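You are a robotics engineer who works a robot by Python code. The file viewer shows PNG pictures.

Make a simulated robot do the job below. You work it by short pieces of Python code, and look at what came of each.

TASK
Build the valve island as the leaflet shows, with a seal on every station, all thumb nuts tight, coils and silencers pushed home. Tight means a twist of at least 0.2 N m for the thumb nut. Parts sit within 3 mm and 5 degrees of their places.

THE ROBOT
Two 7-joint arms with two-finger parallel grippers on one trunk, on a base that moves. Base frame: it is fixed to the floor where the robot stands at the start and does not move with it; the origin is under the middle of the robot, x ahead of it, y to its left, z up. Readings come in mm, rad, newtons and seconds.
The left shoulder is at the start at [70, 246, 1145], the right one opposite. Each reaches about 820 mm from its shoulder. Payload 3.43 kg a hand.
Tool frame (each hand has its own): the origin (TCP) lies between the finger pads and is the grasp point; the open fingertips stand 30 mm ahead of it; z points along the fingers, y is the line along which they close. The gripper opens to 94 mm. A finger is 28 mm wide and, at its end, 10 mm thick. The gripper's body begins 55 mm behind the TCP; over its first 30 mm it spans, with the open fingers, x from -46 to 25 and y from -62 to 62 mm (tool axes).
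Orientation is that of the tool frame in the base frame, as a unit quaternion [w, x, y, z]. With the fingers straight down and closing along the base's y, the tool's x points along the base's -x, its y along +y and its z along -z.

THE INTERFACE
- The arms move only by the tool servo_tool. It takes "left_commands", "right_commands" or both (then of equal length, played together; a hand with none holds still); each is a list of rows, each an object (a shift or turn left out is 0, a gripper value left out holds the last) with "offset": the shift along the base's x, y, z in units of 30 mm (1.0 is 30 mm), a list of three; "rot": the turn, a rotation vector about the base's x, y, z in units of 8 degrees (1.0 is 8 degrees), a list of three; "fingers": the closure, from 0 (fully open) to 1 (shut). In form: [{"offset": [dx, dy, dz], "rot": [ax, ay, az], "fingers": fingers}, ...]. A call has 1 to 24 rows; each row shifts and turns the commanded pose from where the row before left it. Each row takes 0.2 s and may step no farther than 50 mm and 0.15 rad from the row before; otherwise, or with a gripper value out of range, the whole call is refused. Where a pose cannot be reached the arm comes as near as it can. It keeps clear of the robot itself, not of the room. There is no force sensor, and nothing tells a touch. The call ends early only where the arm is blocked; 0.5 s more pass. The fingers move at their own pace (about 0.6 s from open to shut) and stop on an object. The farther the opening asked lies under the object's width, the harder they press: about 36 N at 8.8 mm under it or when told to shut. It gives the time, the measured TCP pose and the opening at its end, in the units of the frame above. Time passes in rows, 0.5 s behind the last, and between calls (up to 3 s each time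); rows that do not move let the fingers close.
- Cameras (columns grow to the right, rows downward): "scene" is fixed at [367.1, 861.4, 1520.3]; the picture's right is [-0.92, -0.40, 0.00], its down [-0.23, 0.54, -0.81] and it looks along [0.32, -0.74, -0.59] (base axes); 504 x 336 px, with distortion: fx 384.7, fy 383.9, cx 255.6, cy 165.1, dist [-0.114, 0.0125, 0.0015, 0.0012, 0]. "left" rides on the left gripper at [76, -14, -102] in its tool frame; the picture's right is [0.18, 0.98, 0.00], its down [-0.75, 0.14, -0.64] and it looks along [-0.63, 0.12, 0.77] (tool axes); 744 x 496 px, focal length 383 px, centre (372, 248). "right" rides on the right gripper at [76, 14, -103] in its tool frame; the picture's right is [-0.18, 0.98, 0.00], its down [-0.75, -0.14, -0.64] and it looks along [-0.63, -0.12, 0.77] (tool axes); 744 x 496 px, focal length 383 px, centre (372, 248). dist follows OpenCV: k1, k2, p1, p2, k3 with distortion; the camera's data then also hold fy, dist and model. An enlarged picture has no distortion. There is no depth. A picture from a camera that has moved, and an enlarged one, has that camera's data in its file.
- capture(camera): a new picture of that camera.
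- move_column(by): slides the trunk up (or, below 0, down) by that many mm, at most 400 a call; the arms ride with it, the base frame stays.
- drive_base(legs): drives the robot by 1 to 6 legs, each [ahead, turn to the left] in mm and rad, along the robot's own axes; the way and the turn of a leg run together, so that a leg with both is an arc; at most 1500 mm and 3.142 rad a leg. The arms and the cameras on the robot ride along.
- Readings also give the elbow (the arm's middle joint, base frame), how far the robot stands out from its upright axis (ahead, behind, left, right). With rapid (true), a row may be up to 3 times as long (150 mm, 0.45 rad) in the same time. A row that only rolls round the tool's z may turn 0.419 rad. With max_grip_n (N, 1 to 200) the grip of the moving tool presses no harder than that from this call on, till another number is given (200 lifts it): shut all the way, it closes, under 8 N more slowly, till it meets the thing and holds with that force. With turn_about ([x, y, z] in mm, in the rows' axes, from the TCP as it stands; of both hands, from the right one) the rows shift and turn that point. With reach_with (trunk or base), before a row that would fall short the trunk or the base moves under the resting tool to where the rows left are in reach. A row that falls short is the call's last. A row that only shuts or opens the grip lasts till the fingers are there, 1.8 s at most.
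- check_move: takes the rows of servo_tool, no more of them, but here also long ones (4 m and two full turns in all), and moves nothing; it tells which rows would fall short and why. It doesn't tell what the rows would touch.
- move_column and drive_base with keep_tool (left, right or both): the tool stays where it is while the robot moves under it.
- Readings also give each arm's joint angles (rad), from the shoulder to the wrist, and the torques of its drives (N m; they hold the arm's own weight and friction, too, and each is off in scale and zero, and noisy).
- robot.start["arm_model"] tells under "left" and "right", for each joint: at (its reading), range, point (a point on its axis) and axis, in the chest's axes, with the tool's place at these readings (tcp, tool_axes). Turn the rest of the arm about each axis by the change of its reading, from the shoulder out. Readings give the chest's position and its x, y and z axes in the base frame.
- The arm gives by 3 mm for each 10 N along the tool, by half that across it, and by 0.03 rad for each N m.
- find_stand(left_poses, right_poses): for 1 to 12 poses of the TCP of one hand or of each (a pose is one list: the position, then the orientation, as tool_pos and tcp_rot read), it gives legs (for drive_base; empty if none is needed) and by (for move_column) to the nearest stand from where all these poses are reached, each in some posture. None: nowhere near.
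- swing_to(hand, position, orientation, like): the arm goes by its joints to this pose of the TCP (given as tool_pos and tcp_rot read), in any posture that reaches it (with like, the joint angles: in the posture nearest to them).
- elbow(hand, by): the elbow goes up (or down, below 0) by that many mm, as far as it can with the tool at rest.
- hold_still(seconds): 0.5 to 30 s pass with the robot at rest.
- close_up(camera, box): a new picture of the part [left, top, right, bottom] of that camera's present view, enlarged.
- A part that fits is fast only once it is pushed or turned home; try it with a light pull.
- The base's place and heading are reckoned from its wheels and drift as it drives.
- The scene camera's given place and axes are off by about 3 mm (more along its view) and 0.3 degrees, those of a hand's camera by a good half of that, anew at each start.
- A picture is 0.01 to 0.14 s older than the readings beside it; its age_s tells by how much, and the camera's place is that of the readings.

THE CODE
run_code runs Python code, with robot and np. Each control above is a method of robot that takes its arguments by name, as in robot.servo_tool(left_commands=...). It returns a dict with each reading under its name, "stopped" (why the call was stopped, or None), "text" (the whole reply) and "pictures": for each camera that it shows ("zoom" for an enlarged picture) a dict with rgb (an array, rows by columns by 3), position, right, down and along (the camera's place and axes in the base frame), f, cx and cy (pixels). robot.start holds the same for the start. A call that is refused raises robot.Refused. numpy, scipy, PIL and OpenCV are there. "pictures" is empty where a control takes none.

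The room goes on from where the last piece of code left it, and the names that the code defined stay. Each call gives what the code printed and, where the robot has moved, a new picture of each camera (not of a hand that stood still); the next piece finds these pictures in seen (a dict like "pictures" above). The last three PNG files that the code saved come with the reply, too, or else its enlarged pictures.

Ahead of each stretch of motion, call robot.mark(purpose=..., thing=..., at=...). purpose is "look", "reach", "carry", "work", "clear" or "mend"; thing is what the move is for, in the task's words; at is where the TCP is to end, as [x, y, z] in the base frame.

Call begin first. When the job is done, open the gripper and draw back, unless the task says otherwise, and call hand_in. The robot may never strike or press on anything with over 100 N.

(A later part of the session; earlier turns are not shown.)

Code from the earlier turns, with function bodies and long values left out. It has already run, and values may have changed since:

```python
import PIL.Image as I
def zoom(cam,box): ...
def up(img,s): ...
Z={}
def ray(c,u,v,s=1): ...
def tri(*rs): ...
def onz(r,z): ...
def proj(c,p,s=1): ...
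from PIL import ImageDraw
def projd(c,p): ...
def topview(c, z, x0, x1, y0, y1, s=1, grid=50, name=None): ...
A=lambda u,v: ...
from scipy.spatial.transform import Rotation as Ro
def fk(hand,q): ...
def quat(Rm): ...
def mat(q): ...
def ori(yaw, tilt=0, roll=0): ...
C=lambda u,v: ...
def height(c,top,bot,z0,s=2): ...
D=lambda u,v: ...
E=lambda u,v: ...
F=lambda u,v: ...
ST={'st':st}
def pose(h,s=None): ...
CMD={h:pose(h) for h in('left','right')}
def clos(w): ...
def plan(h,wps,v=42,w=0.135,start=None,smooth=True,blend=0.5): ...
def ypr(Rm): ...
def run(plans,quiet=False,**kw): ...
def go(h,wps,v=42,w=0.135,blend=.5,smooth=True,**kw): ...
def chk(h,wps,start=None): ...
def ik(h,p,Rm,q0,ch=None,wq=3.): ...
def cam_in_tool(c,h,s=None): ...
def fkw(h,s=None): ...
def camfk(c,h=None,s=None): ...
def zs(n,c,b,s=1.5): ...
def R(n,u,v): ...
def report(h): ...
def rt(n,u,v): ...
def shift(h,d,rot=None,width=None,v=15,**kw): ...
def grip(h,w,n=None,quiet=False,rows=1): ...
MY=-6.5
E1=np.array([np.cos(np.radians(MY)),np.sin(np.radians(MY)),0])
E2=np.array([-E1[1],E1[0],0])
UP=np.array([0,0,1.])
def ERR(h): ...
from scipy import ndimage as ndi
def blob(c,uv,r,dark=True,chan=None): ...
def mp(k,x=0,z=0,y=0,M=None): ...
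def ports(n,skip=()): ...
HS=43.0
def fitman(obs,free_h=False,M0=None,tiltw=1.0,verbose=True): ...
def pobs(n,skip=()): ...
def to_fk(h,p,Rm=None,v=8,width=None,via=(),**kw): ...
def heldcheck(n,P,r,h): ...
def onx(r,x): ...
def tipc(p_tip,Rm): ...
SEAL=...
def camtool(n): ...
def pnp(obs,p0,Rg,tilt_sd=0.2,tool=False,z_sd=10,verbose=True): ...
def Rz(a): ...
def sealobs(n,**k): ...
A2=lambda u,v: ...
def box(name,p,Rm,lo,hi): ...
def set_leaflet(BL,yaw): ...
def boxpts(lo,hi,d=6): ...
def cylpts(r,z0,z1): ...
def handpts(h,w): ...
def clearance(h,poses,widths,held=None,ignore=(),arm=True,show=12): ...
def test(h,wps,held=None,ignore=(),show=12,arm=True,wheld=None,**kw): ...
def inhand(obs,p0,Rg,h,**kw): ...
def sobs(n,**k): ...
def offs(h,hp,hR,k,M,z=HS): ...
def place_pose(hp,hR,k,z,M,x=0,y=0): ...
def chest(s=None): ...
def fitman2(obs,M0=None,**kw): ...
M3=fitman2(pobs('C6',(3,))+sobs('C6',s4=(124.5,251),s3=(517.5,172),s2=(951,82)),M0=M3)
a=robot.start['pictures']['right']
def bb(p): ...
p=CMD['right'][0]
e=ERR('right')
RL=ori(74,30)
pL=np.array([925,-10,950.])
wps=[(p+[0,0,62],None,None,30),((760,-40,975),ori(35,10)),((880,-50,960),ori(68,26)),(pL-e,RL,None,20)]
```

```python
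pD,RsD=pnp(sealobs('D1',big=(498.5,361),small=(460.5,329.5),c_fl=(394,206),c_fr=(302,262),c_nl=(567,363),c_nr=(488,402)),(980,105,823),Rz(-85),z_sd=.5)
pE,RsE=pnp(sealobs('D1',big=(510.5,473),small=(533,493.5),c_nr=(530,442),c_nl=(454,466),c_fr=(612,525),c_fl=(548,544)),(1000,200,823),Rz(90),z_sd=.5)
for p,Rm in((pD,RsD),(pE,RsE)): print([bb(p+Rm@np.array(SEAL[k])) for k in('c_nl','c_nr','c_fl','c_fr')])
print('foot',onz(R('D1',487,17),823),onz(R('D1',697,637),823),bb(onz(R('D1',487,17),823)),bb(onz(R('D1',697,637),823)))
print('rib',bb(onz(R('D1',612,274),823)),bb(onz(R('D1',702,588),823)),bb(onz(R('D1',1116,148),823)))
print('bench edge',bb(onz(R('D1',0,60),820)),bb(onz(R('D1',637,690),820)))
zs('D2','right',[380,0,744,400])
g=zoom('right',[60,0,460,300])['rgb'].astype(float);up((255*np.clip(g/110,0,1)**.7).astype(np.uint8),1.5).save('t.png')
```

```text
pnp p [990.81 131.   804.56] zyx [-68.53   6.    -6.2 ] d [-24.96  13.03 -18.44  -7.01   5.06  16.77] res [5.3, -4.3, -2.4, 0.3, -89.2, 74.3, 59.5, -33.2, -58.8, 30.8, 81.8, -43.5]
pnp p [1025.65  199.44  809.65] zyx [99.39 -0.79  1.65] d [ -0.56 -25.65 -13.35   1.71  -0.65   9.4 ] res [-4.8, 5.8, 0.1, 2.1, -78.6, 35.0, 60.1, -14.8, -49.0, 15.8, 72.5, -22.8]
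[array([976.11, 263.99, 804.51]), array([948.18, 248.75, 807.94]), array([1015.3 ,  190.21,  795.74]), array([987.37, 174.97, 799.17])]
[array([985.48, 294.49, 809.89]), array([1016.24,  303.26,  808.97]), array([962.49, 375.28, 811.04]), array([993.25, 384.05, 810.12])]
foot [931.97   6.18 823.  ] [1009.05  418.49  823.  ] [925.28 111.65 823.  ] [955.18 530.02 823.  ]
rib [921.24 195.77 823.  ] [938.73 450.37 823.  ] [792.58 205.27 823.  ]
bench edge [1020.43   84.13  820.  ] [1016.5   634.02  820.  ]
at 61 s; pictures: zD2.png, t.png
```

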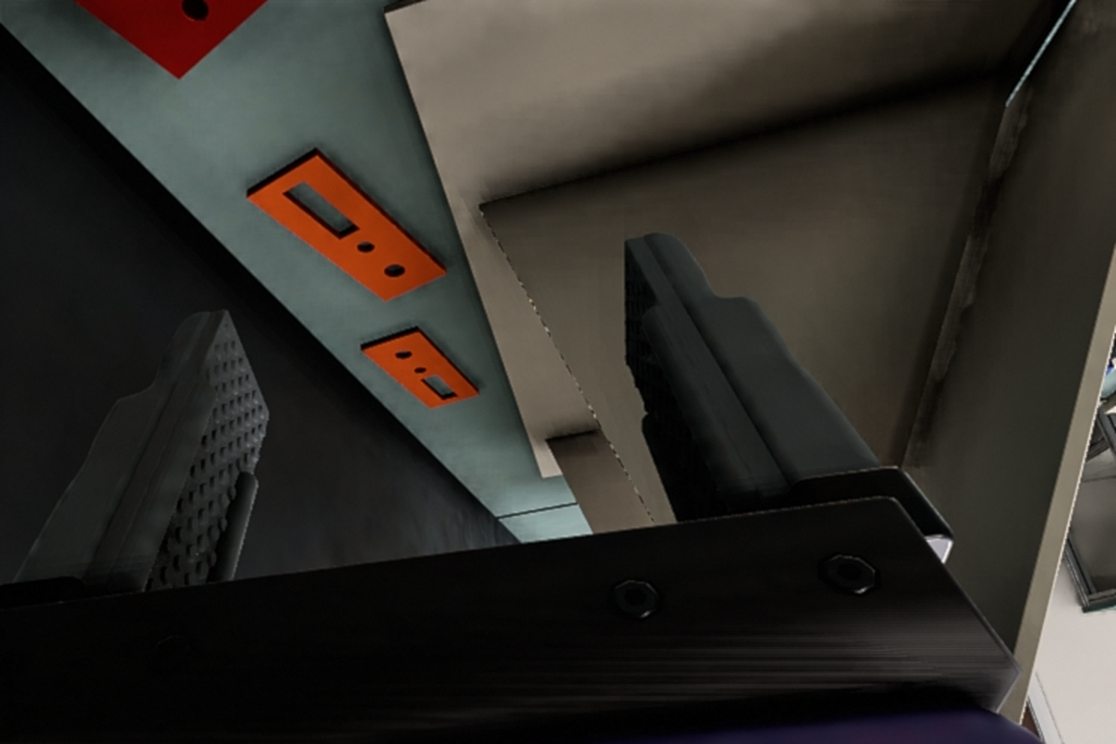

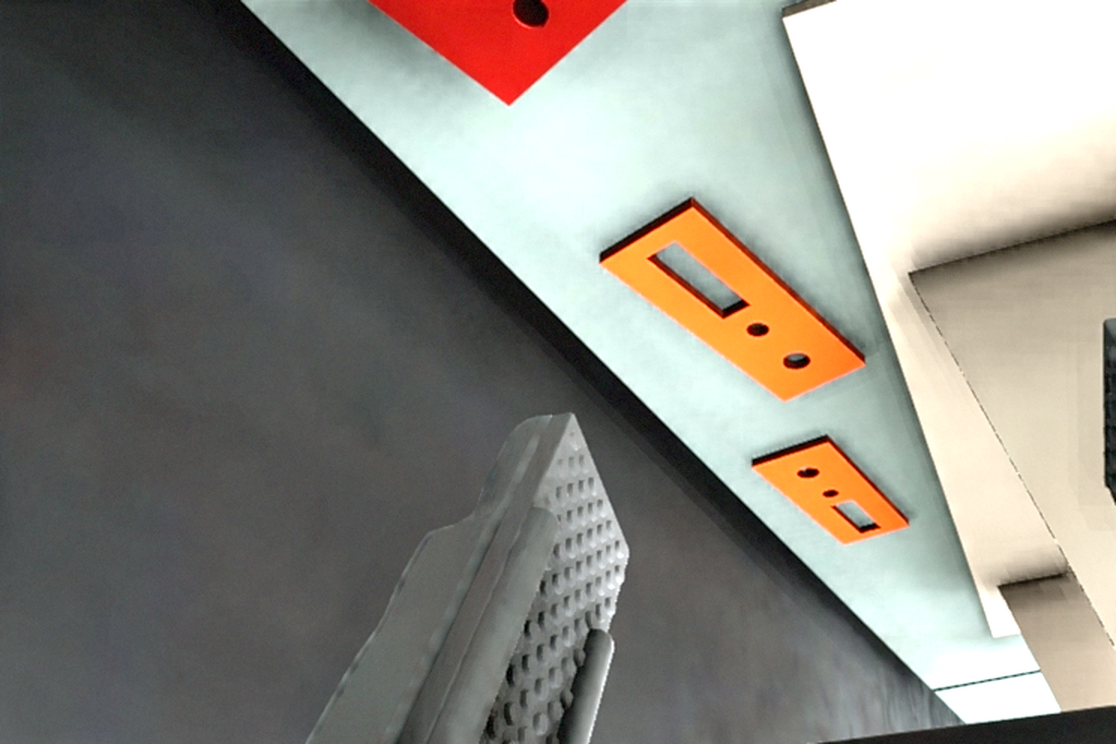

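```python
pD,RsD=pnp(sealobs('D1',big=(498.5,361),small=(460.5,329.5),c_fr=(394,206),c_fl=(302,262),c_nr=(567,363),c_nl=(488,402)),(980,105,823),Rz(-85),z_sd=.5)
pE,RsE=pnp(sealobs('D1',big=(510.5,473),small=(533,493.5),c_nl=(530,442),c_nr=(454,466),c_fl=(612,525),c_fr=(548,544)),(1000,200,823),Rz(90),z_sd=.5)
for p,Rm in((pD,RsD),(pE,RsE)): print([bb(p+Rm@np.array(SEAL[k])) for k in('c_nl','c_nr','c_fl','c_fr')])
# the rib: back edge and junction with the board
Rl=Rz(-10.4);BL=np.array([821,454,820.])
def lf(p): return Rl.T@(p-BL)
y0=lf(onz(R('D2',480,206),823));print('rib foot',y0,lf(onz(R('D2',546,440),823)),'foot corners',lf(onz(R('D1',487,17),823)),lf(onz(R('D1',697,637),823)))
for uv in((650,520),(592,415),(905,465),(1005,100)):
    o,d=R('D2',*uv);ol=lf(o);dl=Rl.T@d;print(ol+dl*(y0[1]-ol[1])/dl[1])
```

```text
pnp p [982.63 108.37 822.95] zyx [-82.7    0.15   0.04] d [-3.13  2.92 -0.05  0.03  0.15  2.3 ] res [0.1, -0.8, -0.4, -0.9, 0.6, 0.2, -0.6, 1.1, 1.5, 1.1, -1.3, -0.8]
pnp p [1011.71  174.17  822.87] zyx [90.    0.01  0.01] d [-25.83 -11.71  -0.13   0.01   0.01  -0.  ] res [0.2, -0.6, 0.1, -0.7, 0.1, -0.1, -0.4, 1.0, 0.9, 0.5, -1.0, 0.1]
[array([975.77, 238.27, 823.  ]), array([944.69, 230.63, 822.98]), array([995.81, 156.69, 822.79]), array([964.73, 149.06, 822.77])]
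[array([971.4 , 269.87, 822.88]), array([1003.2 ,  273.49,  822.87]), array([961.9 , 353.33, 822.86]), array([993.69, 356.95, 822.85])]
rib foot [ 180.07 -336.42    3.  ] [180.78 -83.81   3.  ] foot corners [ 189.99 -420.43    3.  ] [191.37  -0.98   3.  ]
[ 143.69 -336.42  130.34]
[ 154.51 -336.42   93.65]
[  73.31 -336.42  125.72]
[  11.26 -336.42   13.3 ]
at 61 s; pictures: none, as the robot has not moved
```

```python
def edge_pts(c,pts,s,hw=8):
    g=c['rgb'].astype(float).mean(2);out=[]
    for u,v in pts:
        r=int(v/s);a=int(u/s)-hw;row=ndi.gaussian_filter1d(g[r-2:r+3,a:a+2*hw+1].mean(0),1);d=np.abs(np.diff(row));j=d[1:-1].argmax()+1
        off=0.5*(d[j-1]-d[j+1])/(d[j-1]-2*d[j]+d[j+1]);out.append(((a+j+1+off)*s,(r+.5)*s))
    return out
def b2z(rays):
    A_=[];b_=[]
    for o,d in rays:
        o=bb(o);d=bb(d);n=np.array([d[2],-d[1]]);n/=np.linalg.norm(n);A_.append(n);b_.append(n@o[1:])
    return np.linalg.lstsq(np.array(A_),np.array(b_),rcond=None)[0]
nb=edge_pts(Z['B3'],[(108,100),(75,270),(40,440)],1.5);ou=edge_pts(Z['B3'],[(195,100),(160,280),(125,450)],1.5,6);print(nb,ou)
for z in(820,):
    print('nb',[bb(onz(R('B3',*p),z)) for p in nb],'ours',[bb(onz(R('B3',*p),z)) for p in ou])
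# corners in the scene picture: both back corners, and the front ones in the left camera
print(bb(onz(E(283,138),820)),bb(onz(E(306,122),820)),'board corner',bb(onz(E(583,498),840)),'tool',bb(onz(E(252,505),820)),bb(onz(E(175,572),820)),'yellow',bb(onz(E(368,615),820)))
print('scene nb edge',[bb(onz(E(*p),820)) for p in((283,138),(640,361),(1007,589))],'ours',[bb(onz(E(*p),820)) for p in((306,122),(640,335),(1007,558))])
zs('D3','right',[385,250,475,310]);
Z['ng']=zoom('scene',[60,270,200,336]);up(Z['ng']['rgb'],2).save('ng.png')
```

```text
[(np.float64(104.78232795276284), 99.75), (np.float64(71.42400289443711), 270.75), (np.float64(36.952964232003325), 440.25)] [(np.float64(194.97893370974083), 99.75), (np.float64(157.52884890188562), 279.75), (np.float64(117.65648201810862), 450.75)]
nb [array([822.84, 642.65, 820.  ]), array([801.68, 642.58, 820.  ]), array([779.12, 642.68, 820.  ])] ours [array([826.35, 632.  , 820.  ]), array([803.94, 631.82, 820.  ]), array([780.89, 632.17, 820.  ])]
[1023.14  641.8   820.  ] [1022.57  631.49  820.  ] board corner [765.19 698.42 840.  ] tool [880.19 753.15 820.  ] [880.14 782.26 820.  ] yellow [808.23 759.   820.  ]
scene nb edge [array([1023.14,  641.8 ,  820.  ]), array([807.02, 642.86, 820.  ]), array([625.05, 643.4 , 820.  ])] ours [array([1022.57,  631.49,  820.  ]), array([816.15, 634.81, 820.  ]), array([632.7 , 634.67, 820.  ])]
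at 61 s; pictures: zD3.png, ng.png
```

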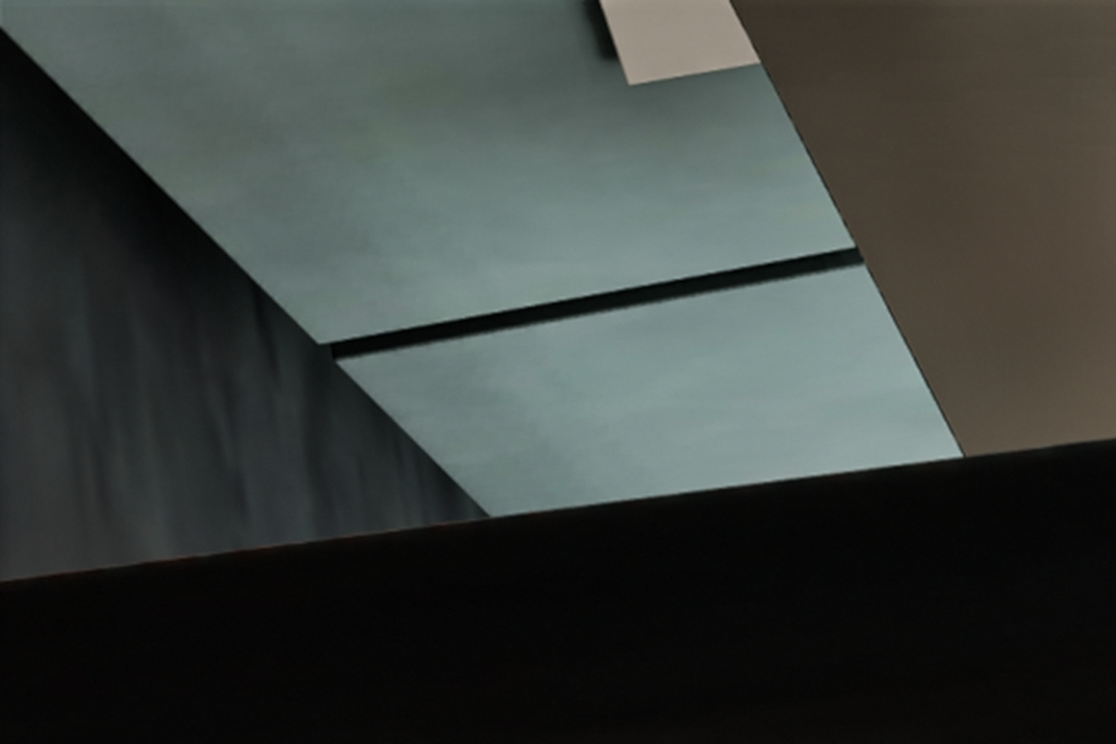

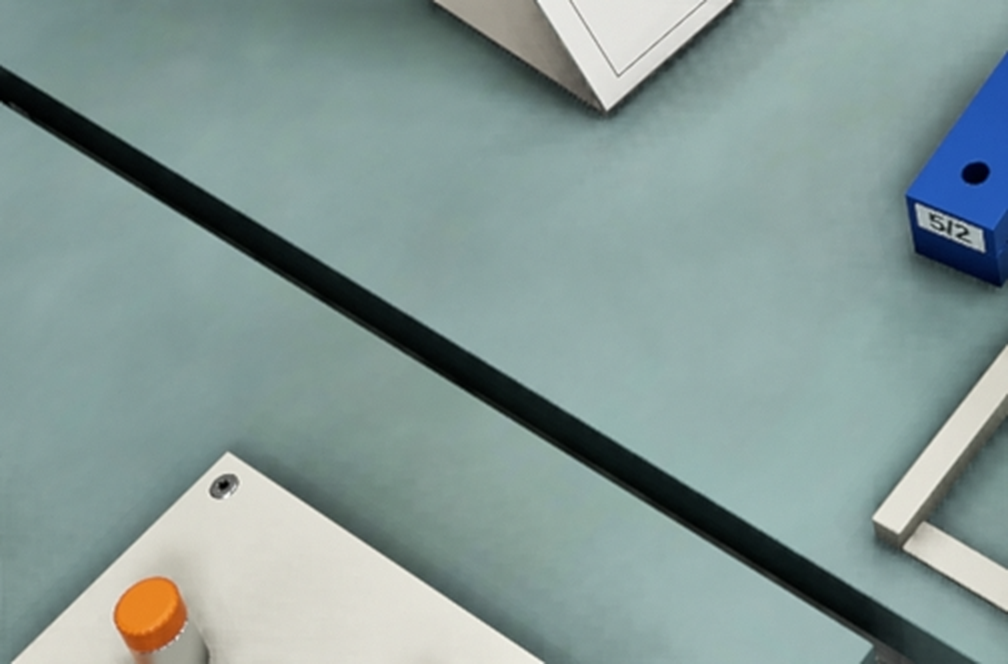

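```python
def set_leaflet(BL,yaw):
    Rl=Rz(yaw);b=np.array([BL[0],BL[1],820.]);LEAF.update(p=b,R=Rl,yaw=yaw)
    box('leaf',b,Rl@Ro.from_euler('y',30,degrees=True).as_matrix(),(-1,-421,0),(3,1,308));box('foot',b,Rl,(0,-421,0),(192,1,3))
    for j,y in enumerate((-336,-84)):
        for i,z in enumerate(range(0,208,26)): box(f'rib{j}{i}',b,Rl,(z*.577,y-2,z),(181-.286*z,y+2,z+26))
LEAF={};set_leaflet((821,454),-10.4)
def LW(p): return LEAF['p']+LEAF['R']@np.array(p,float)
def leafgrip(ang=40,h=120,inside=5):
    u=np.array([.5,0,.866]);a=np.radians(ang);z=np.cos(a)*np.array([0,1,0])-np.sin(a)*u;y=np.array([-.866,0,.5]);x=np.cross(y,z)
    return LW((h*.577+1,-420+inside,h)),Ro.from_matrix(LEAF['R']@np.stack([x,y,z],1)).as_matrix()
gL,RgL=leafgrip();print(gL,ypr(RgL))
e=ERR('right');pre=gL-LEAF['R'][:,1]*55
wps=[((895,-62,955),None,50),(pre-e+[5,-15,3],RgL,36),(pre-e,RgL,36,15)]
test('right',wps+[(gL-e,RgL)],show=25);chk('right',wps+[(gL-e,RgL),(gL-e+145*E2,Rz(4)@RgL)]);
```

```text
[815.17  33.14 940.  ] [48.81 41.56 41.93]
clear: [('leaf', 'fing', 15.8, 9), ('leaf', 'body', 19.0, 9), ('leaf', 'bar', 20.1, 9)] of 10 q_end [ 1.61  0.97  1.23  1.45 -0.12 -1.19 -0.61]
every row is in reach
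at 61 s; pictures: scene
```

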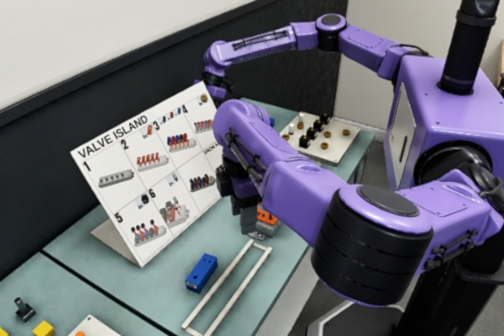

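```python
robot.mark(purpose='reach',thing='leaflet, which blocks two seals',at=[float(x) for x in gL])
go('right',wps,v=30)
zs('L1','right',[130,0,630,330]);
c=camfk(Z['L1']);im=I.open('zL1.png');d=ImageDraw.Draw(im)
for dx in(-1.2,3.4):
    uv=proj(c,np.array([LW((h*.577+dx,-420,h)) for h in range(0,170,10)]),1.5)
    for u,v in uv:d.ellipse([u-2,v-2,u+2,v+2],fill=(255,0,0))
im.save('zL1.png')
```

```text
right t 63.1 fk [804.38 -21.71 939.42] ypr [48.91 41.53 41.8 ] read [804.1, -21.8, 940.2] w 36.1 err [ 1.35 -1.32 -0.95] [-0.09 -0.05  0.01] 
   q [1.642, 1.105, 1.197, 1.496, -0.103, -1.283, -0.627] tq [15.87, -1.53, 9.22, -1.31, 0.6, 0.42, -0.06] elb [558.7, -330.8, 1145.4] trunk -729.0 [228.4, 99.2, 1144.5] stop None
at 63 s; pictures: scene, right, zL1.png
```

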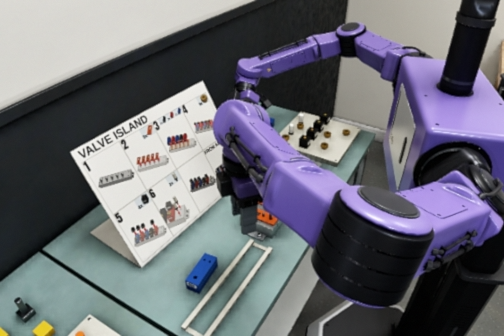

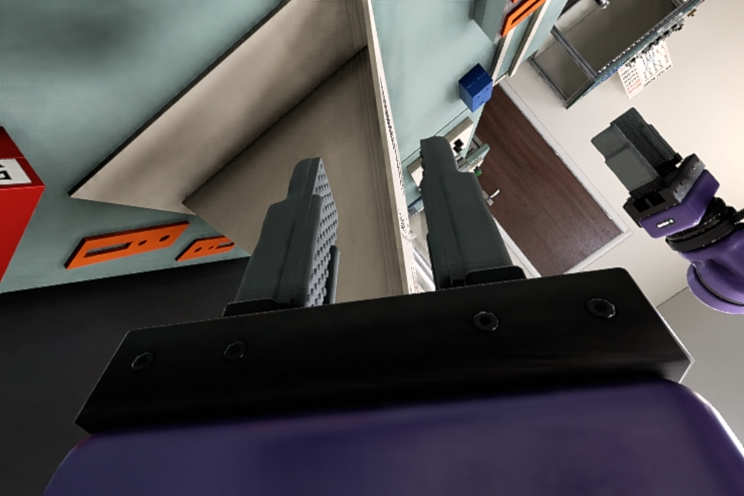

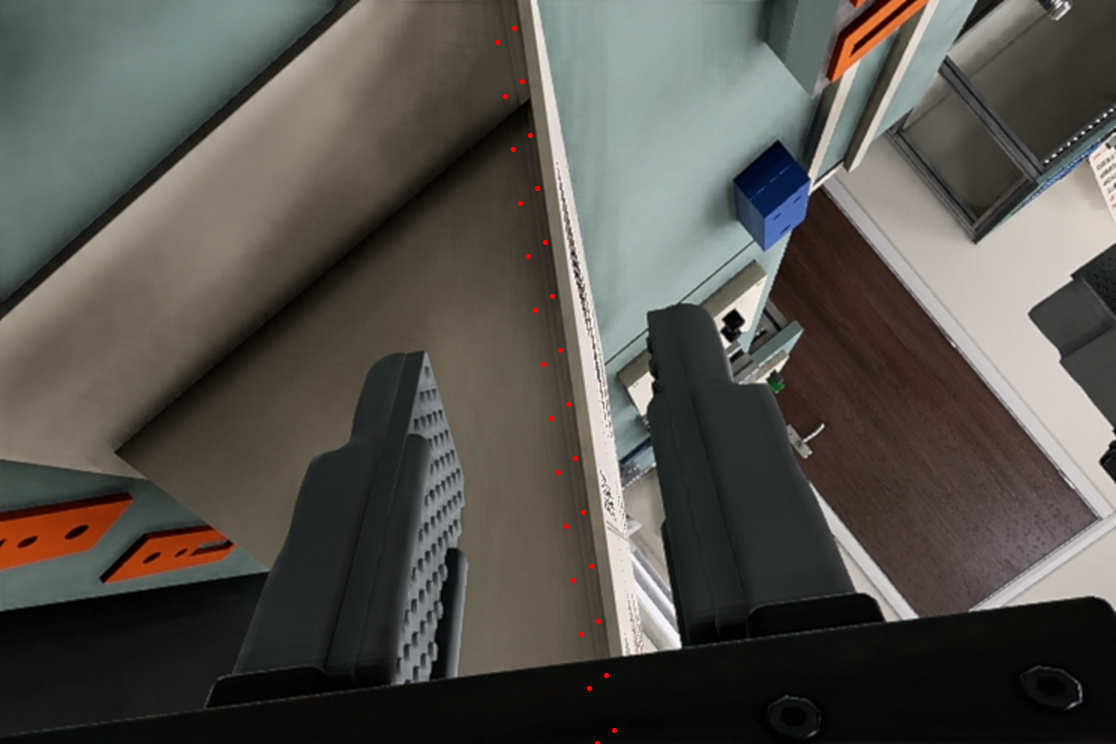

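```python
def lf(p): return LEAF['R'].T@(p-LEAF['p'])
for uv in((519,0),(537,0),(608,655),(623,652)):
    o,d=R('L1',*uv);ol=lf(o);dl=LEAF['R'].T@d;q=ol+dl*(-420-ol[1])/dl[1];print(q,q[0]-q[2]*.577)
gL2=gL-4.8*LEAF['R'][:,0]
to_fk('right',gL2,RgL,v=14,width=22,via=[(gL2-LEAF['R'][:,1]*35,None,32,14)])
grip('right',0,200)
zs('L2','right',[130,0,630,330]);
```

```text
[  11.77 -420.     25.91] -3.1795415347667007
[   8.92 -420.     28.51] -7.52896738008781
[  82.44 -420.    146.77] -2.2510211348453453
[  79.55 -420.    148.18] -5.950708404012261
right t 65.0 fk [811.71  34.41 941.09] ypr [48.67 41.64 42.06] read [810.3, 34.2, 941.0] w 22.2 err [ 2.61 -0.91  0.15] [ 0.03 -0.03 -0.04] 
   q [1.641, 0.976, 1.196, 1.473, -0.113, -1.176, -0.613] tq [17.73, -1.64, 9.06, -1.48, 0.58, 0.31, 0.0] elb [581.1, -302.0, 1144.7] trunk -724.0 [228.5, 99.6, 1144.5] stop None
right t 65.5 fk [810.49  34.59 940.52] ypr [48.74 41.48 42.06] read [809.8, 34.0, 941.5] w 6.9 err [ 1.39 -0.74 -0.43] [-0.09  0.07  0.03] 
   q [1.642, 0.977, 1.194, 1.477, -0.115, -1.175, -0.611] tq [16.57, -1.71, 8.42, -1.56, 0.43, 0.13, -0.06] elb [581.9, -300.7, 1145.8] trunk -724.0 [228.4, 99.6, 1144.5] stop None
at 66 s; pictures: scene, right, zL2.png
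```

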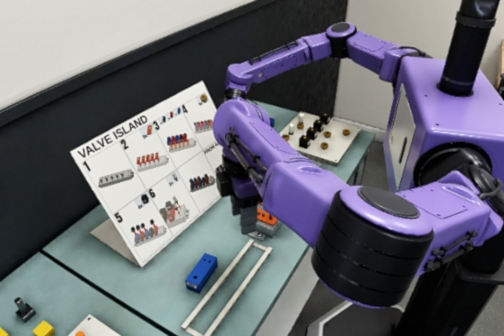

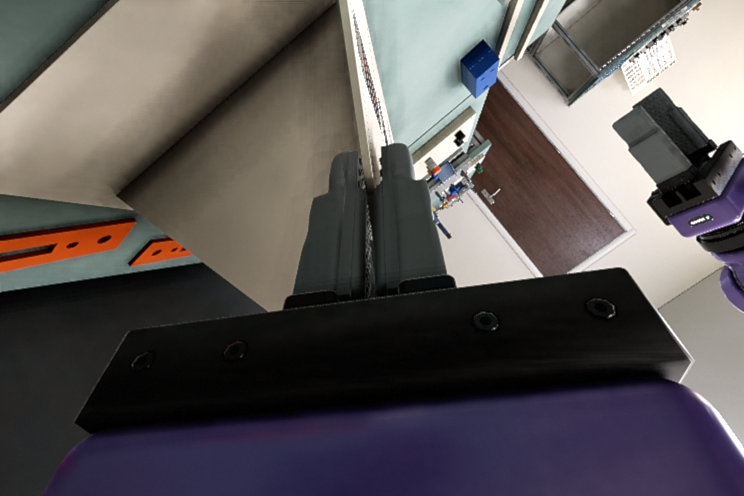

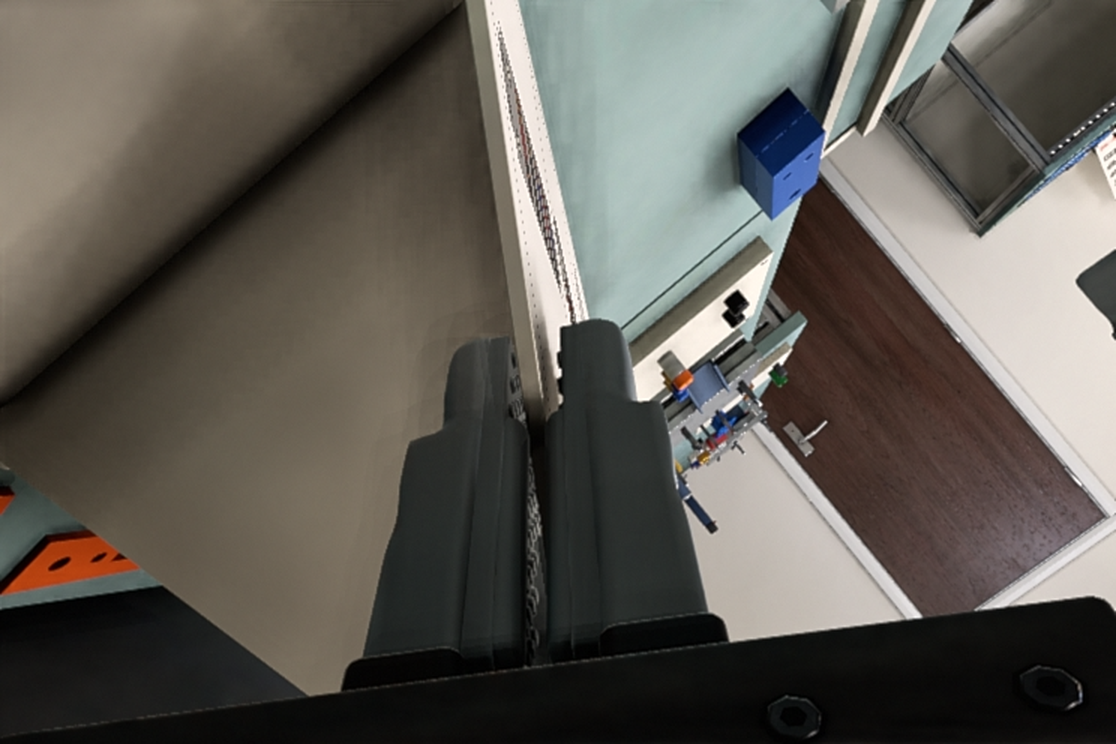

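```python
LEAF_GRIP={'g':fkw('right'),'leaf':dict(LEAF),'cmd':CMD['right']}
robot.mark(purpose='carry',thing='leaflet aside, off the two seals',at=[float(x) for x in gL2+140*E2-20*E1])
p,Rm=CMD['right'];R2=Rz(3.9)@Rm
go('right',[(p+85*E2-20*E1,R2,None,18),(p+112*E2-20*E1,R2,None,6)])
Z['all3']=zoom('scene',[20,60,360,336]);up(Z['all3']['rgb'],2).save('all3.png')
```

```text
right t 68.3 fk [805.06 148.72 939.51] ypr [52.44 41.6  41.96] read [804.7, 149.5, 940.9] w 6.9 err [ 3.15 -0.15 -1.44] [-0.04 -0.06 -0.23] 
   q [1.627, 0.695, 1.218, 1.381, -0.127, -1.061, -0.571] tq [17.76, -0.9, 8.58, -0.98, 0.33, 0.29, 0.01] elb [622.1, -232.7, 1143.2] trunk -724.0 [228.3, 100.4, 1138.3] stop None
at 68 s; pictures: scene, right, all3.png
```

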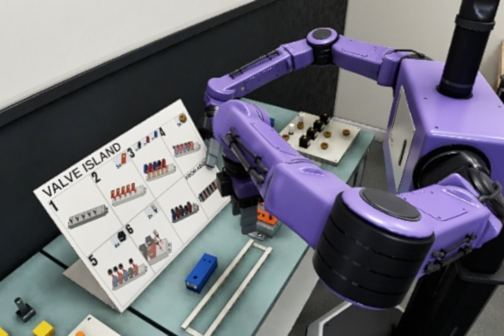

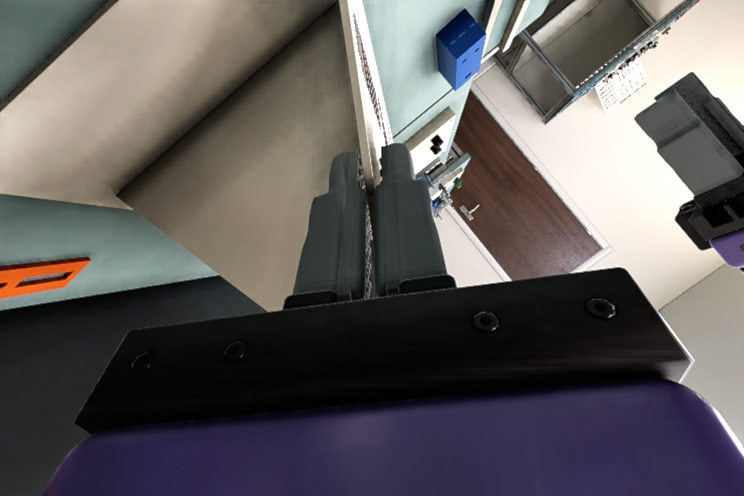

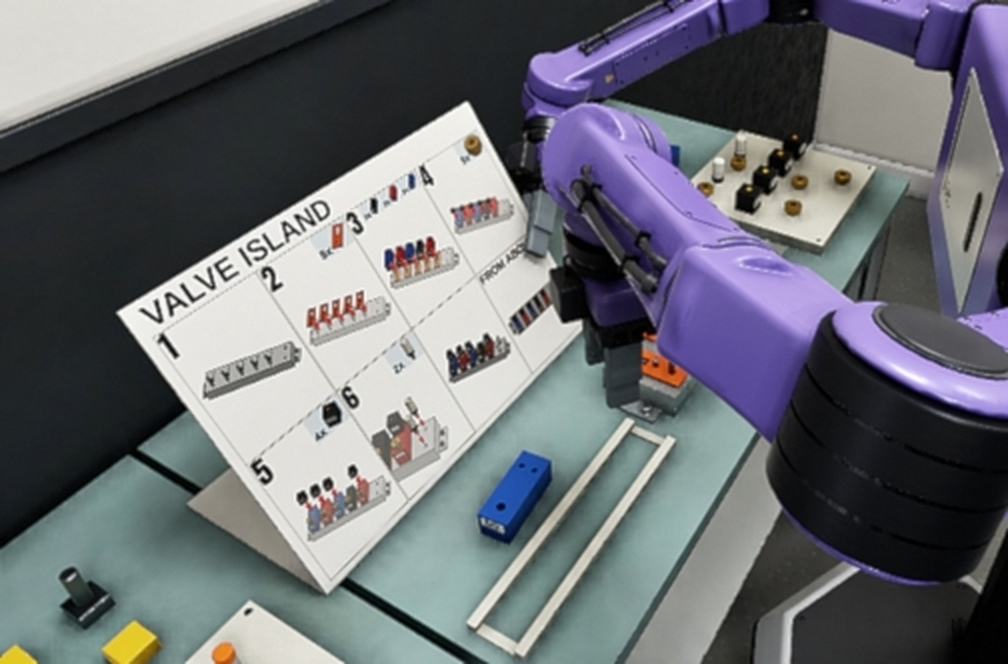

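```python
A3=lambda u,v: ray(Z['all3'],u,v,2)
print(bb(onz(A3(328,593),823)),bb(onz(A3(187,503),823)),bb(onz(A3(250,601),840)))
shift('right',25*E2+UP*0.7,v=10)
robot.mark(purpose='clear',thing='leaflet',at=[795,110,945])
grip('right',34)
pf,Rf=fkw('right');p0,R0_=LEAF_GRIP['g'];dR=Rf@R0_.T;dy=Ro.from_matrix(dR).as_euler('ZYX',degrees=True)[0]
L0=LEAF_GRIP['leaf'];BLn=pf+Rz(dy)@(L0['p']-4.8*L0['R'][:,0]-p0);set_leaflet(BLn,L0['yaw']+dy);print(LEAF['p'],LEAF['yaw'],bb(LEAF['p']))
Z['all3']=zoom('scene',[20,60,360,336]);up(Z['all3']['rgb'],2).save('all3.png')
# plan the lengthwise grip on seal D
yD=Ro.from_matrix(RsD).as_euler('ZYX',degrees=True)[0]
def lengthgrip(p,Rs,tilt,side=1,depth=3.3,off=0):
    y=Ro.from_matrix(Rs).as_euler('ZYX',degrees=True)[0];Rm=ori(y-90*side,-tilt)
    corner=p+Rs@np.array([26,0,0])-UP*depth+off*np.array([Rm[0,0],Rm[1,0],0])/np.hypot(Rm[0,0],Rm[1,0]);return corner-Rm@np.array([-14,0,30.]),Rm
for tilt in(25,30,35):
    gD,RgD=lengthgrip(pD,RsD,tilt,off=-2);print(tilt,gD,ypr(RgD))
    clearance('right',[(gD-RgD[:,2]*40,RgD),(gD,RgD)],[94,94],show=40)
```

```text
[723.02 654.13 823.  ] [914.76 652.68 823.  ] [764.37 698.77 840.  ]
right t 69.6 fk [807.22 172.08 940.14] ypr [52.43 41.57 41.96] read [806.1, 171.2, 940.5] w 6.9 err [ 2.48 -1.63 -1.5 ] [-0.07 -0.05 -0.25] 
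   q [1.623, 0.627, 1.22, 1.335, -0.122, -1.042, -0.562] tq [19.66, -1.53, 9.09, -1.63, 0.56, 0.48, -0.03] elb [628.7, -212.5, 1148.1] trunk -719.0 [228.4, 100.3, 1138.4] stop None
right t 70.1 fk [807.22 172.08 940.14] ypr [52.54 41.65 41.88] read [806.2, 171.5, 940.3] w 34.0 err [ 2.48 -1.63 -1.5 ] [-0.04 -0.14 -0.18] 
   q [1.623, 0.627, 1.22, 1.335, -0.122, -1.042, -0.564] tq [19.43, -0.5, 9.11, -1.82, 0.59, 0.32, -0.03] elb [628.7, -212.5, 1148.1] trunk -719.0 [228.5, 100.6, 1138.4] stop None
[786.   591.86 820.  ] -6.717061379259537 [713.95 677.03 820.  ]
25 [983.96  82.33 852.69] [-172.7  -25.     0. ]
clear: [('wall', 'cam', -10.8, 1), ('table', 'fing', 2.5, 1), ('wall', 'fing', 15.6, 1), ('leaf', 'fore', 36.9, 0), ('leaf', 'wrist', 37.0, 0), ('red2', 'fing', 38.4, 1)] of 2 q_end [ 1.62  0.24  0.97  0.81 -1.15 -0.98 -2.16]
30 [981.1   81.96 852.57] [-172.7  -30.     0. ]
clear: [('table', 'fing', 2.5, 1), ('wall', 'cam', 2.9, 1), ('wall', 'fing', 16.8, 1), ('red2', 'fing', 37.9, 1)] of 2 q_end [ 1.67  0.29  0.91  0.96 -1.31 -0.86 -2.02]
35 [978.26  81.6  852.19] [-172.7  -35.     0. ]
clear: [('table', 'fing', 2.4, 1), ('wall', 'cam', 17.0, 1), ('wall', 'fing', 18.1, 1), ('red2', 'fing', 37.6, 1), ('foot', 'fing', 38.8, 1)] of 2 q_end [ 1.71  0.31  0.85  1.07 -1.5  -0.77 -1.85]
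at 70 s; pictures: scene, right, all3.png
```

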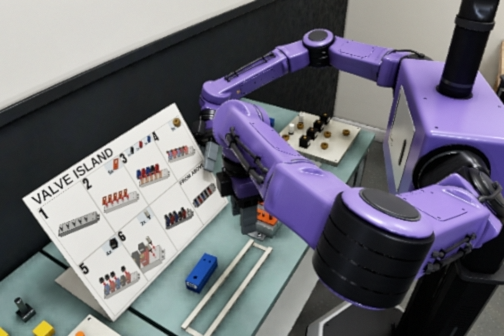

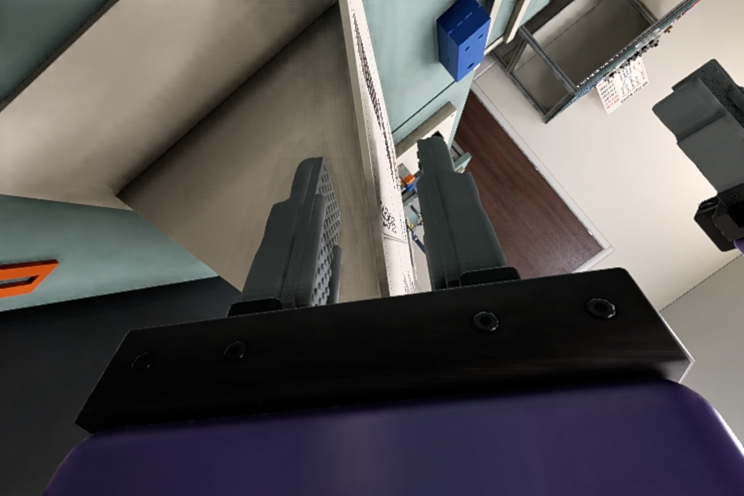

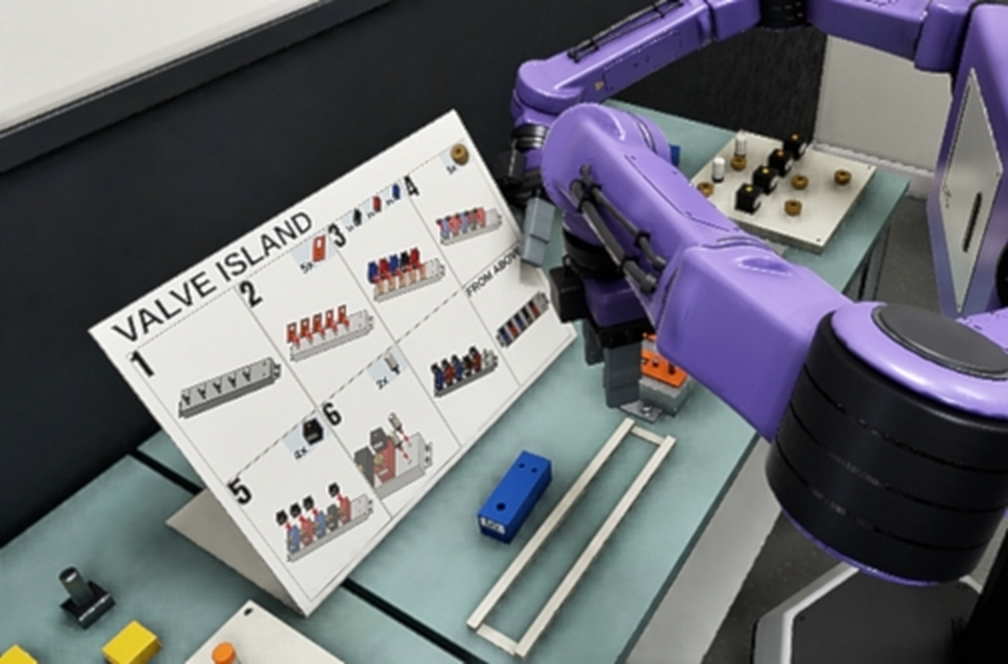

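```python
gD,RgD=lengthgrip(pD,RsD,37,off=-1);hovD=gD-RgD[:,2]*40
hD=RgD.T@(pD-gD);RhD=RgD.T@RsD
tgt,Rt=place_pose(hD,RhD,4,HS+8,M3);t0,_=place_pose(hD,RhD,4,3,M3);print(tgt,ypr(Rt))
e=ERR('right');p,Rm=CMD['right']
wps=[(p-LEAF['R'][:,1]*60,None,None,22),((840,30,965),ori(130,-15),70),((915,60,915),ori(182,-35),94),(hovD-e,RgD,94,18)]
test('right',wps,show=35)
w2=[(gD-e,RgD),(gD-e+[-40,-10,60],RgD),((760,20,965),ori(225,-37)),(tgt-e,Rt),(t0-e,Rt)]
q=ST['st']['right_joint angles']
for p_,R_ in [(w[0],w[1]) for w in wps[1:]+w2]:
    q,er,J=ik('right',p_,R_,q);print(np.round(q,2),round(er,1),J[3])
chk('right',wps+w2);
```

```text
[608.47  53.   933.7 ] [-96.18 -37.     0.15]
clear: [('leaf', 'fing', 14.6, 1), ('leaf', 'body', 29.5, 0), ('leaf', 'bar', 30.6, 0), ('table', 'fing', 34.3, 25)] of 26 q_end [ 1.73  0.46  1.    1.3  -1.7  -0.92 -1.68]
[ 2.08  0.49  0.88  1.51 -0.87 -1.54 -0.74] 0.0 [ 612.95 -184.59 1252.84]
[ 1.93  0.51  0.87  1.52 -1.61 -1.   -1.48] 0.0 [ 625.99 -188.63 1213.32]
[ 1.8   0.42  0.89  1.31 -1.66 -0.86 -1.66] 0.0 [ 637.52 -160.8  1182.55]
[ 1.69  0.35  0.91  1.11 -1.63 -0.79 -1.77] 0.0 [ 642.51 -138.1  1152.55]
[ 1.89  0.49  0.89  1.44 -1.64 -0.91 -1.62] 0.0 [ 630.42 -179.75 1203.41]
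[ 2.13  1.18  0.9   2.22 -1.6  -0.88 -2.34] 0.0 [ 527.33 -350.46 1193.15]
[ 0.94  1.36  2.    2.51 -1.42 -1.08 -3.  ] 0.0 [ 488.95 -378.06 1096.92]
[ 2.35  0.99  0.37  2.46 -1.65 -0.35 -3.  ] 0.0 [ 538.91 -325.21 1236.29]
every row is in reach
at 70 s; pictures: scene
```

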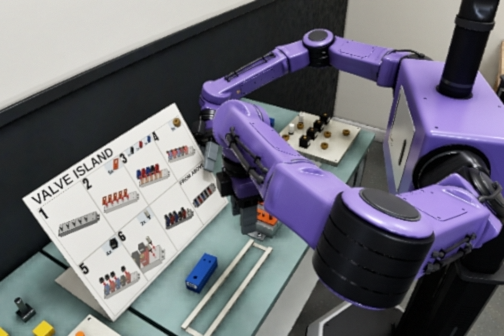

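```python
def lengthgrip2(p,Rs,tilt,side=1,depth=3.3,off=0):
    y=Ro.from_matrix(Rs).as_euler('ZYX',degrees=True)[0];Rm=ori(y+90*side,tilt)
    corner=p+Rs@np.array([26,0,0])-UP*depth+off*np.array([Rm[0,0],Rm[1,0],0])/np.hypot(Rm[0,0],Rm[1,0]);return corner-Rm@np.array([14,0,30.]),Rm
gD,RgD=lengthgrip2(pD,RsD,27,off=2);hovD=gD-RgD[:,2]*40;print(gD,ypr(RgD))
hD=RgD.T@(pD-gD);RhD=RgD.T@RsD
tgt,Rt=place_pose(hD,RhD,4,HS+8,M3);t0,_=place_pose(hD,RhD,4,3,M3);print(tgt,ypr(Rt))
e=ERR('right');p,Rm=CMD['right']
wps=[(p-LEAF['R'][:,1]*60,None,None,22),((850,45,945),ori(25,30),70),((920,65,915),ori(8,27),94),(hovD-e,RgD,94,18)]
test('right',wps+[(gD-e,RgD)],show=35)
w2=[(gD-e,RgD),(gD-e+[-40,-10,70],RgD),((760,20,965),ori(45,27)),(tgt-e,Rt),(t0-e,Rt)]
q=ST['st']['right_joint angles']
for p_,R_ in [(w[0],w[1]) for w in wps[1:]+w2]:
    q,er,J=ik('right',p_,R_,q);print(np.round(q,2),round(er,1),J[3])
clearance('right',[(t0,Rt)],[94],show=30,arm=False)
chk('right',wps+w2);
```

```text
[982.82  82.18 852.67] [ 7.3 27.   0. ]
[608.99  57.7  934.4 ] [83.79 27.   -0.13]
clear: [('table', 'fing', 2.5, 18), ('leaf', 'fing', 14.6, 0), ('wall', 'fing', 16.1, 18), ('leaf', 'body', 28.5, 0), ('leaf', 'bar', 29.6, 0)] of 19 q_end [ 1.82  0.02  0.31  0.87 -0.5  -0.66  0.75]
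[ 2.49  0.03  0.12  1.81 -0.03 -0.19 -0.04] 0.0 [ 547.82  -85.2  1350.3 ]
[ 2.23 -0.19 -0.01  1.4   0.15 -0.42  0.33] 0.0 [ 577.34  -17.25 1288.38]
[ 2.02 -0.2  -0.06  1.09  0.16 -0.55  0.4 ] 0.0 [ 602.54  -11.64 1234.63]
[ 1.85 -0.18 -0.08  0.89  0.16 -0.58  0.42] 0.0 [ 616.17  -13.46 1189.86]
[ 2.18 -0.2  -0.03  1.27  0.16 -0.52  0.38] 0.0 [ 584.05  -15.19 1276.16]
[ 2.71  0.31  0.15  2.13 -0.28 -0.25 -0.23] 0.0 [ 510.2  -174.67 1377.69]
[ 2.72  0.49  0.28  2.47 -0.55 -0.23 -0.56] 0.0 [ 508.47 -220.86 1364.31]
[ 2.55  0.39  0.26  2.43 -0.63 -0.03 -0.63] 0.0 [ 544.85 -187.11 1347.43]
clear: [('man', 'fing', 1.8, 0), ('stud4', 'fing', 17.7, 0), ('stud5', 'bar', 28.6, 0), ('stud5', 'fing', 29.2, 0), ('stud3', 'fing', 29.9, 0)] of 1 q_end [ 1.62  0.63  1.22  1.34 -0.12 -1.04 -0.56]
every row is in reach
at 70 s; pictures: scene
```

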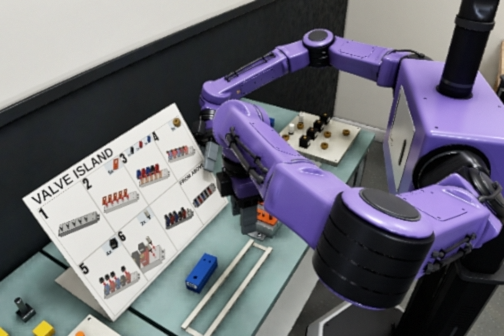

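```python
robot.mark(purpose='reach',thing='fourth seal, near the wall',at=[float(x) for x in gD])
go('right',wps,v=36)
zs('D4','right',[190,0,590,270]);
```

```text
right t 74.2 fk [964.69  81.31 889.45] ypr [ 7.46 27.17 -0.14] read [964.8, 80.8, 889.9] w 94.1 err [ 2.37 -0.2  -0.37] [-0.1  -0.19  0.09] 
   q [1.976, 0.052, 0.328, 1.073, -0.588, -0.642, 0.843] tq [22.07, -0.7, 2.31, -7.02, -0.22, 0.43, -0.03] elb [624.9, -69.0, 1225.7] trunk -719.0 [228.5, 100.6, 1138.4] stop None
at 74 s; pictures: scene, right, zD4.png
```

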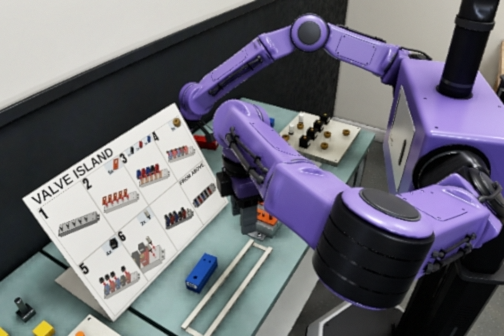

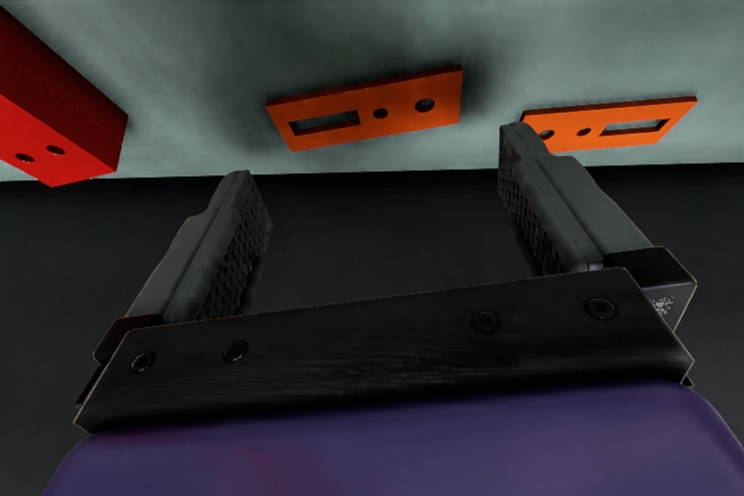

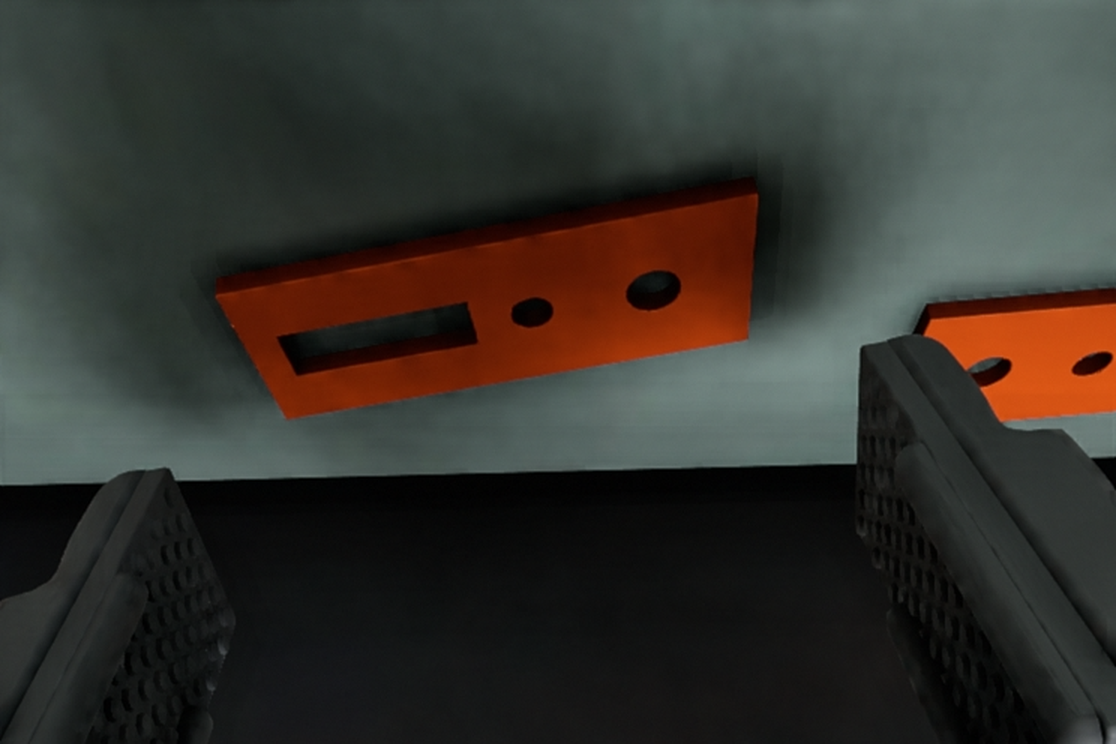

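```python
oD=sealobs('D4',big=(653.5,290),small=(532,312),c_nr=(758,193),c_nl=(749,339),c_fr=(215,296),c_fl=(287,419),s_fr=(276,336),s_fl=(297,376),s_nr=(468,301),s_nl=(478,344))
pD,RsD=pnp(oD,pD,RsD)
zs('E1','right',[500,60,720,200])
gD,RgD=lengthgrip2(pD,RsD,27,depth=3.6,off=2);print(gD)
to_fk('right',gD,RgD,v=6,via=[(gD-RgD[:,2]*8,None,None,14)])
zs('D5','right',[190,30,590,300]);
```

```text
pnp p [981.62 108.19 823.65] zyx [-82.68   0.11  -0.03] d [ 0.05 -1.03  0.7  -0.06 -0.04  0.02] res [0.0, 0.3, 0.1, 0.2, 0.5, -0.6, -0.4, 0.5, -0.4, -0.5, -0.1, 0.5, 0.8, 0.4, 0.7, -0.6, -1.4, 0.6, 0.3, -0.8]
[981.81  82.   853.09]
right t 75.7 fk [982.25  83.38 852.53] ypr [ 6.74 26.9   0.41] read [981.6, 82.2, 852.7] w 94.1 err [ 2.81  1.19 -0.93] [ 0.25 -0.04 -0.31] 
   q [1.812, 0.038, 0.353, 0.873, -0.559, -0.672, 0.789] tq [21.93, -0.74, 2.03, -6.43, -0.1, 0.26, 0.07] elb [633.3, -62.1, 1182.2] trunk -719.0 [228.3, 100.6, 1138.4] stop None
at 76 s; pictures: scene, right, zE1.png, zD5.png
```

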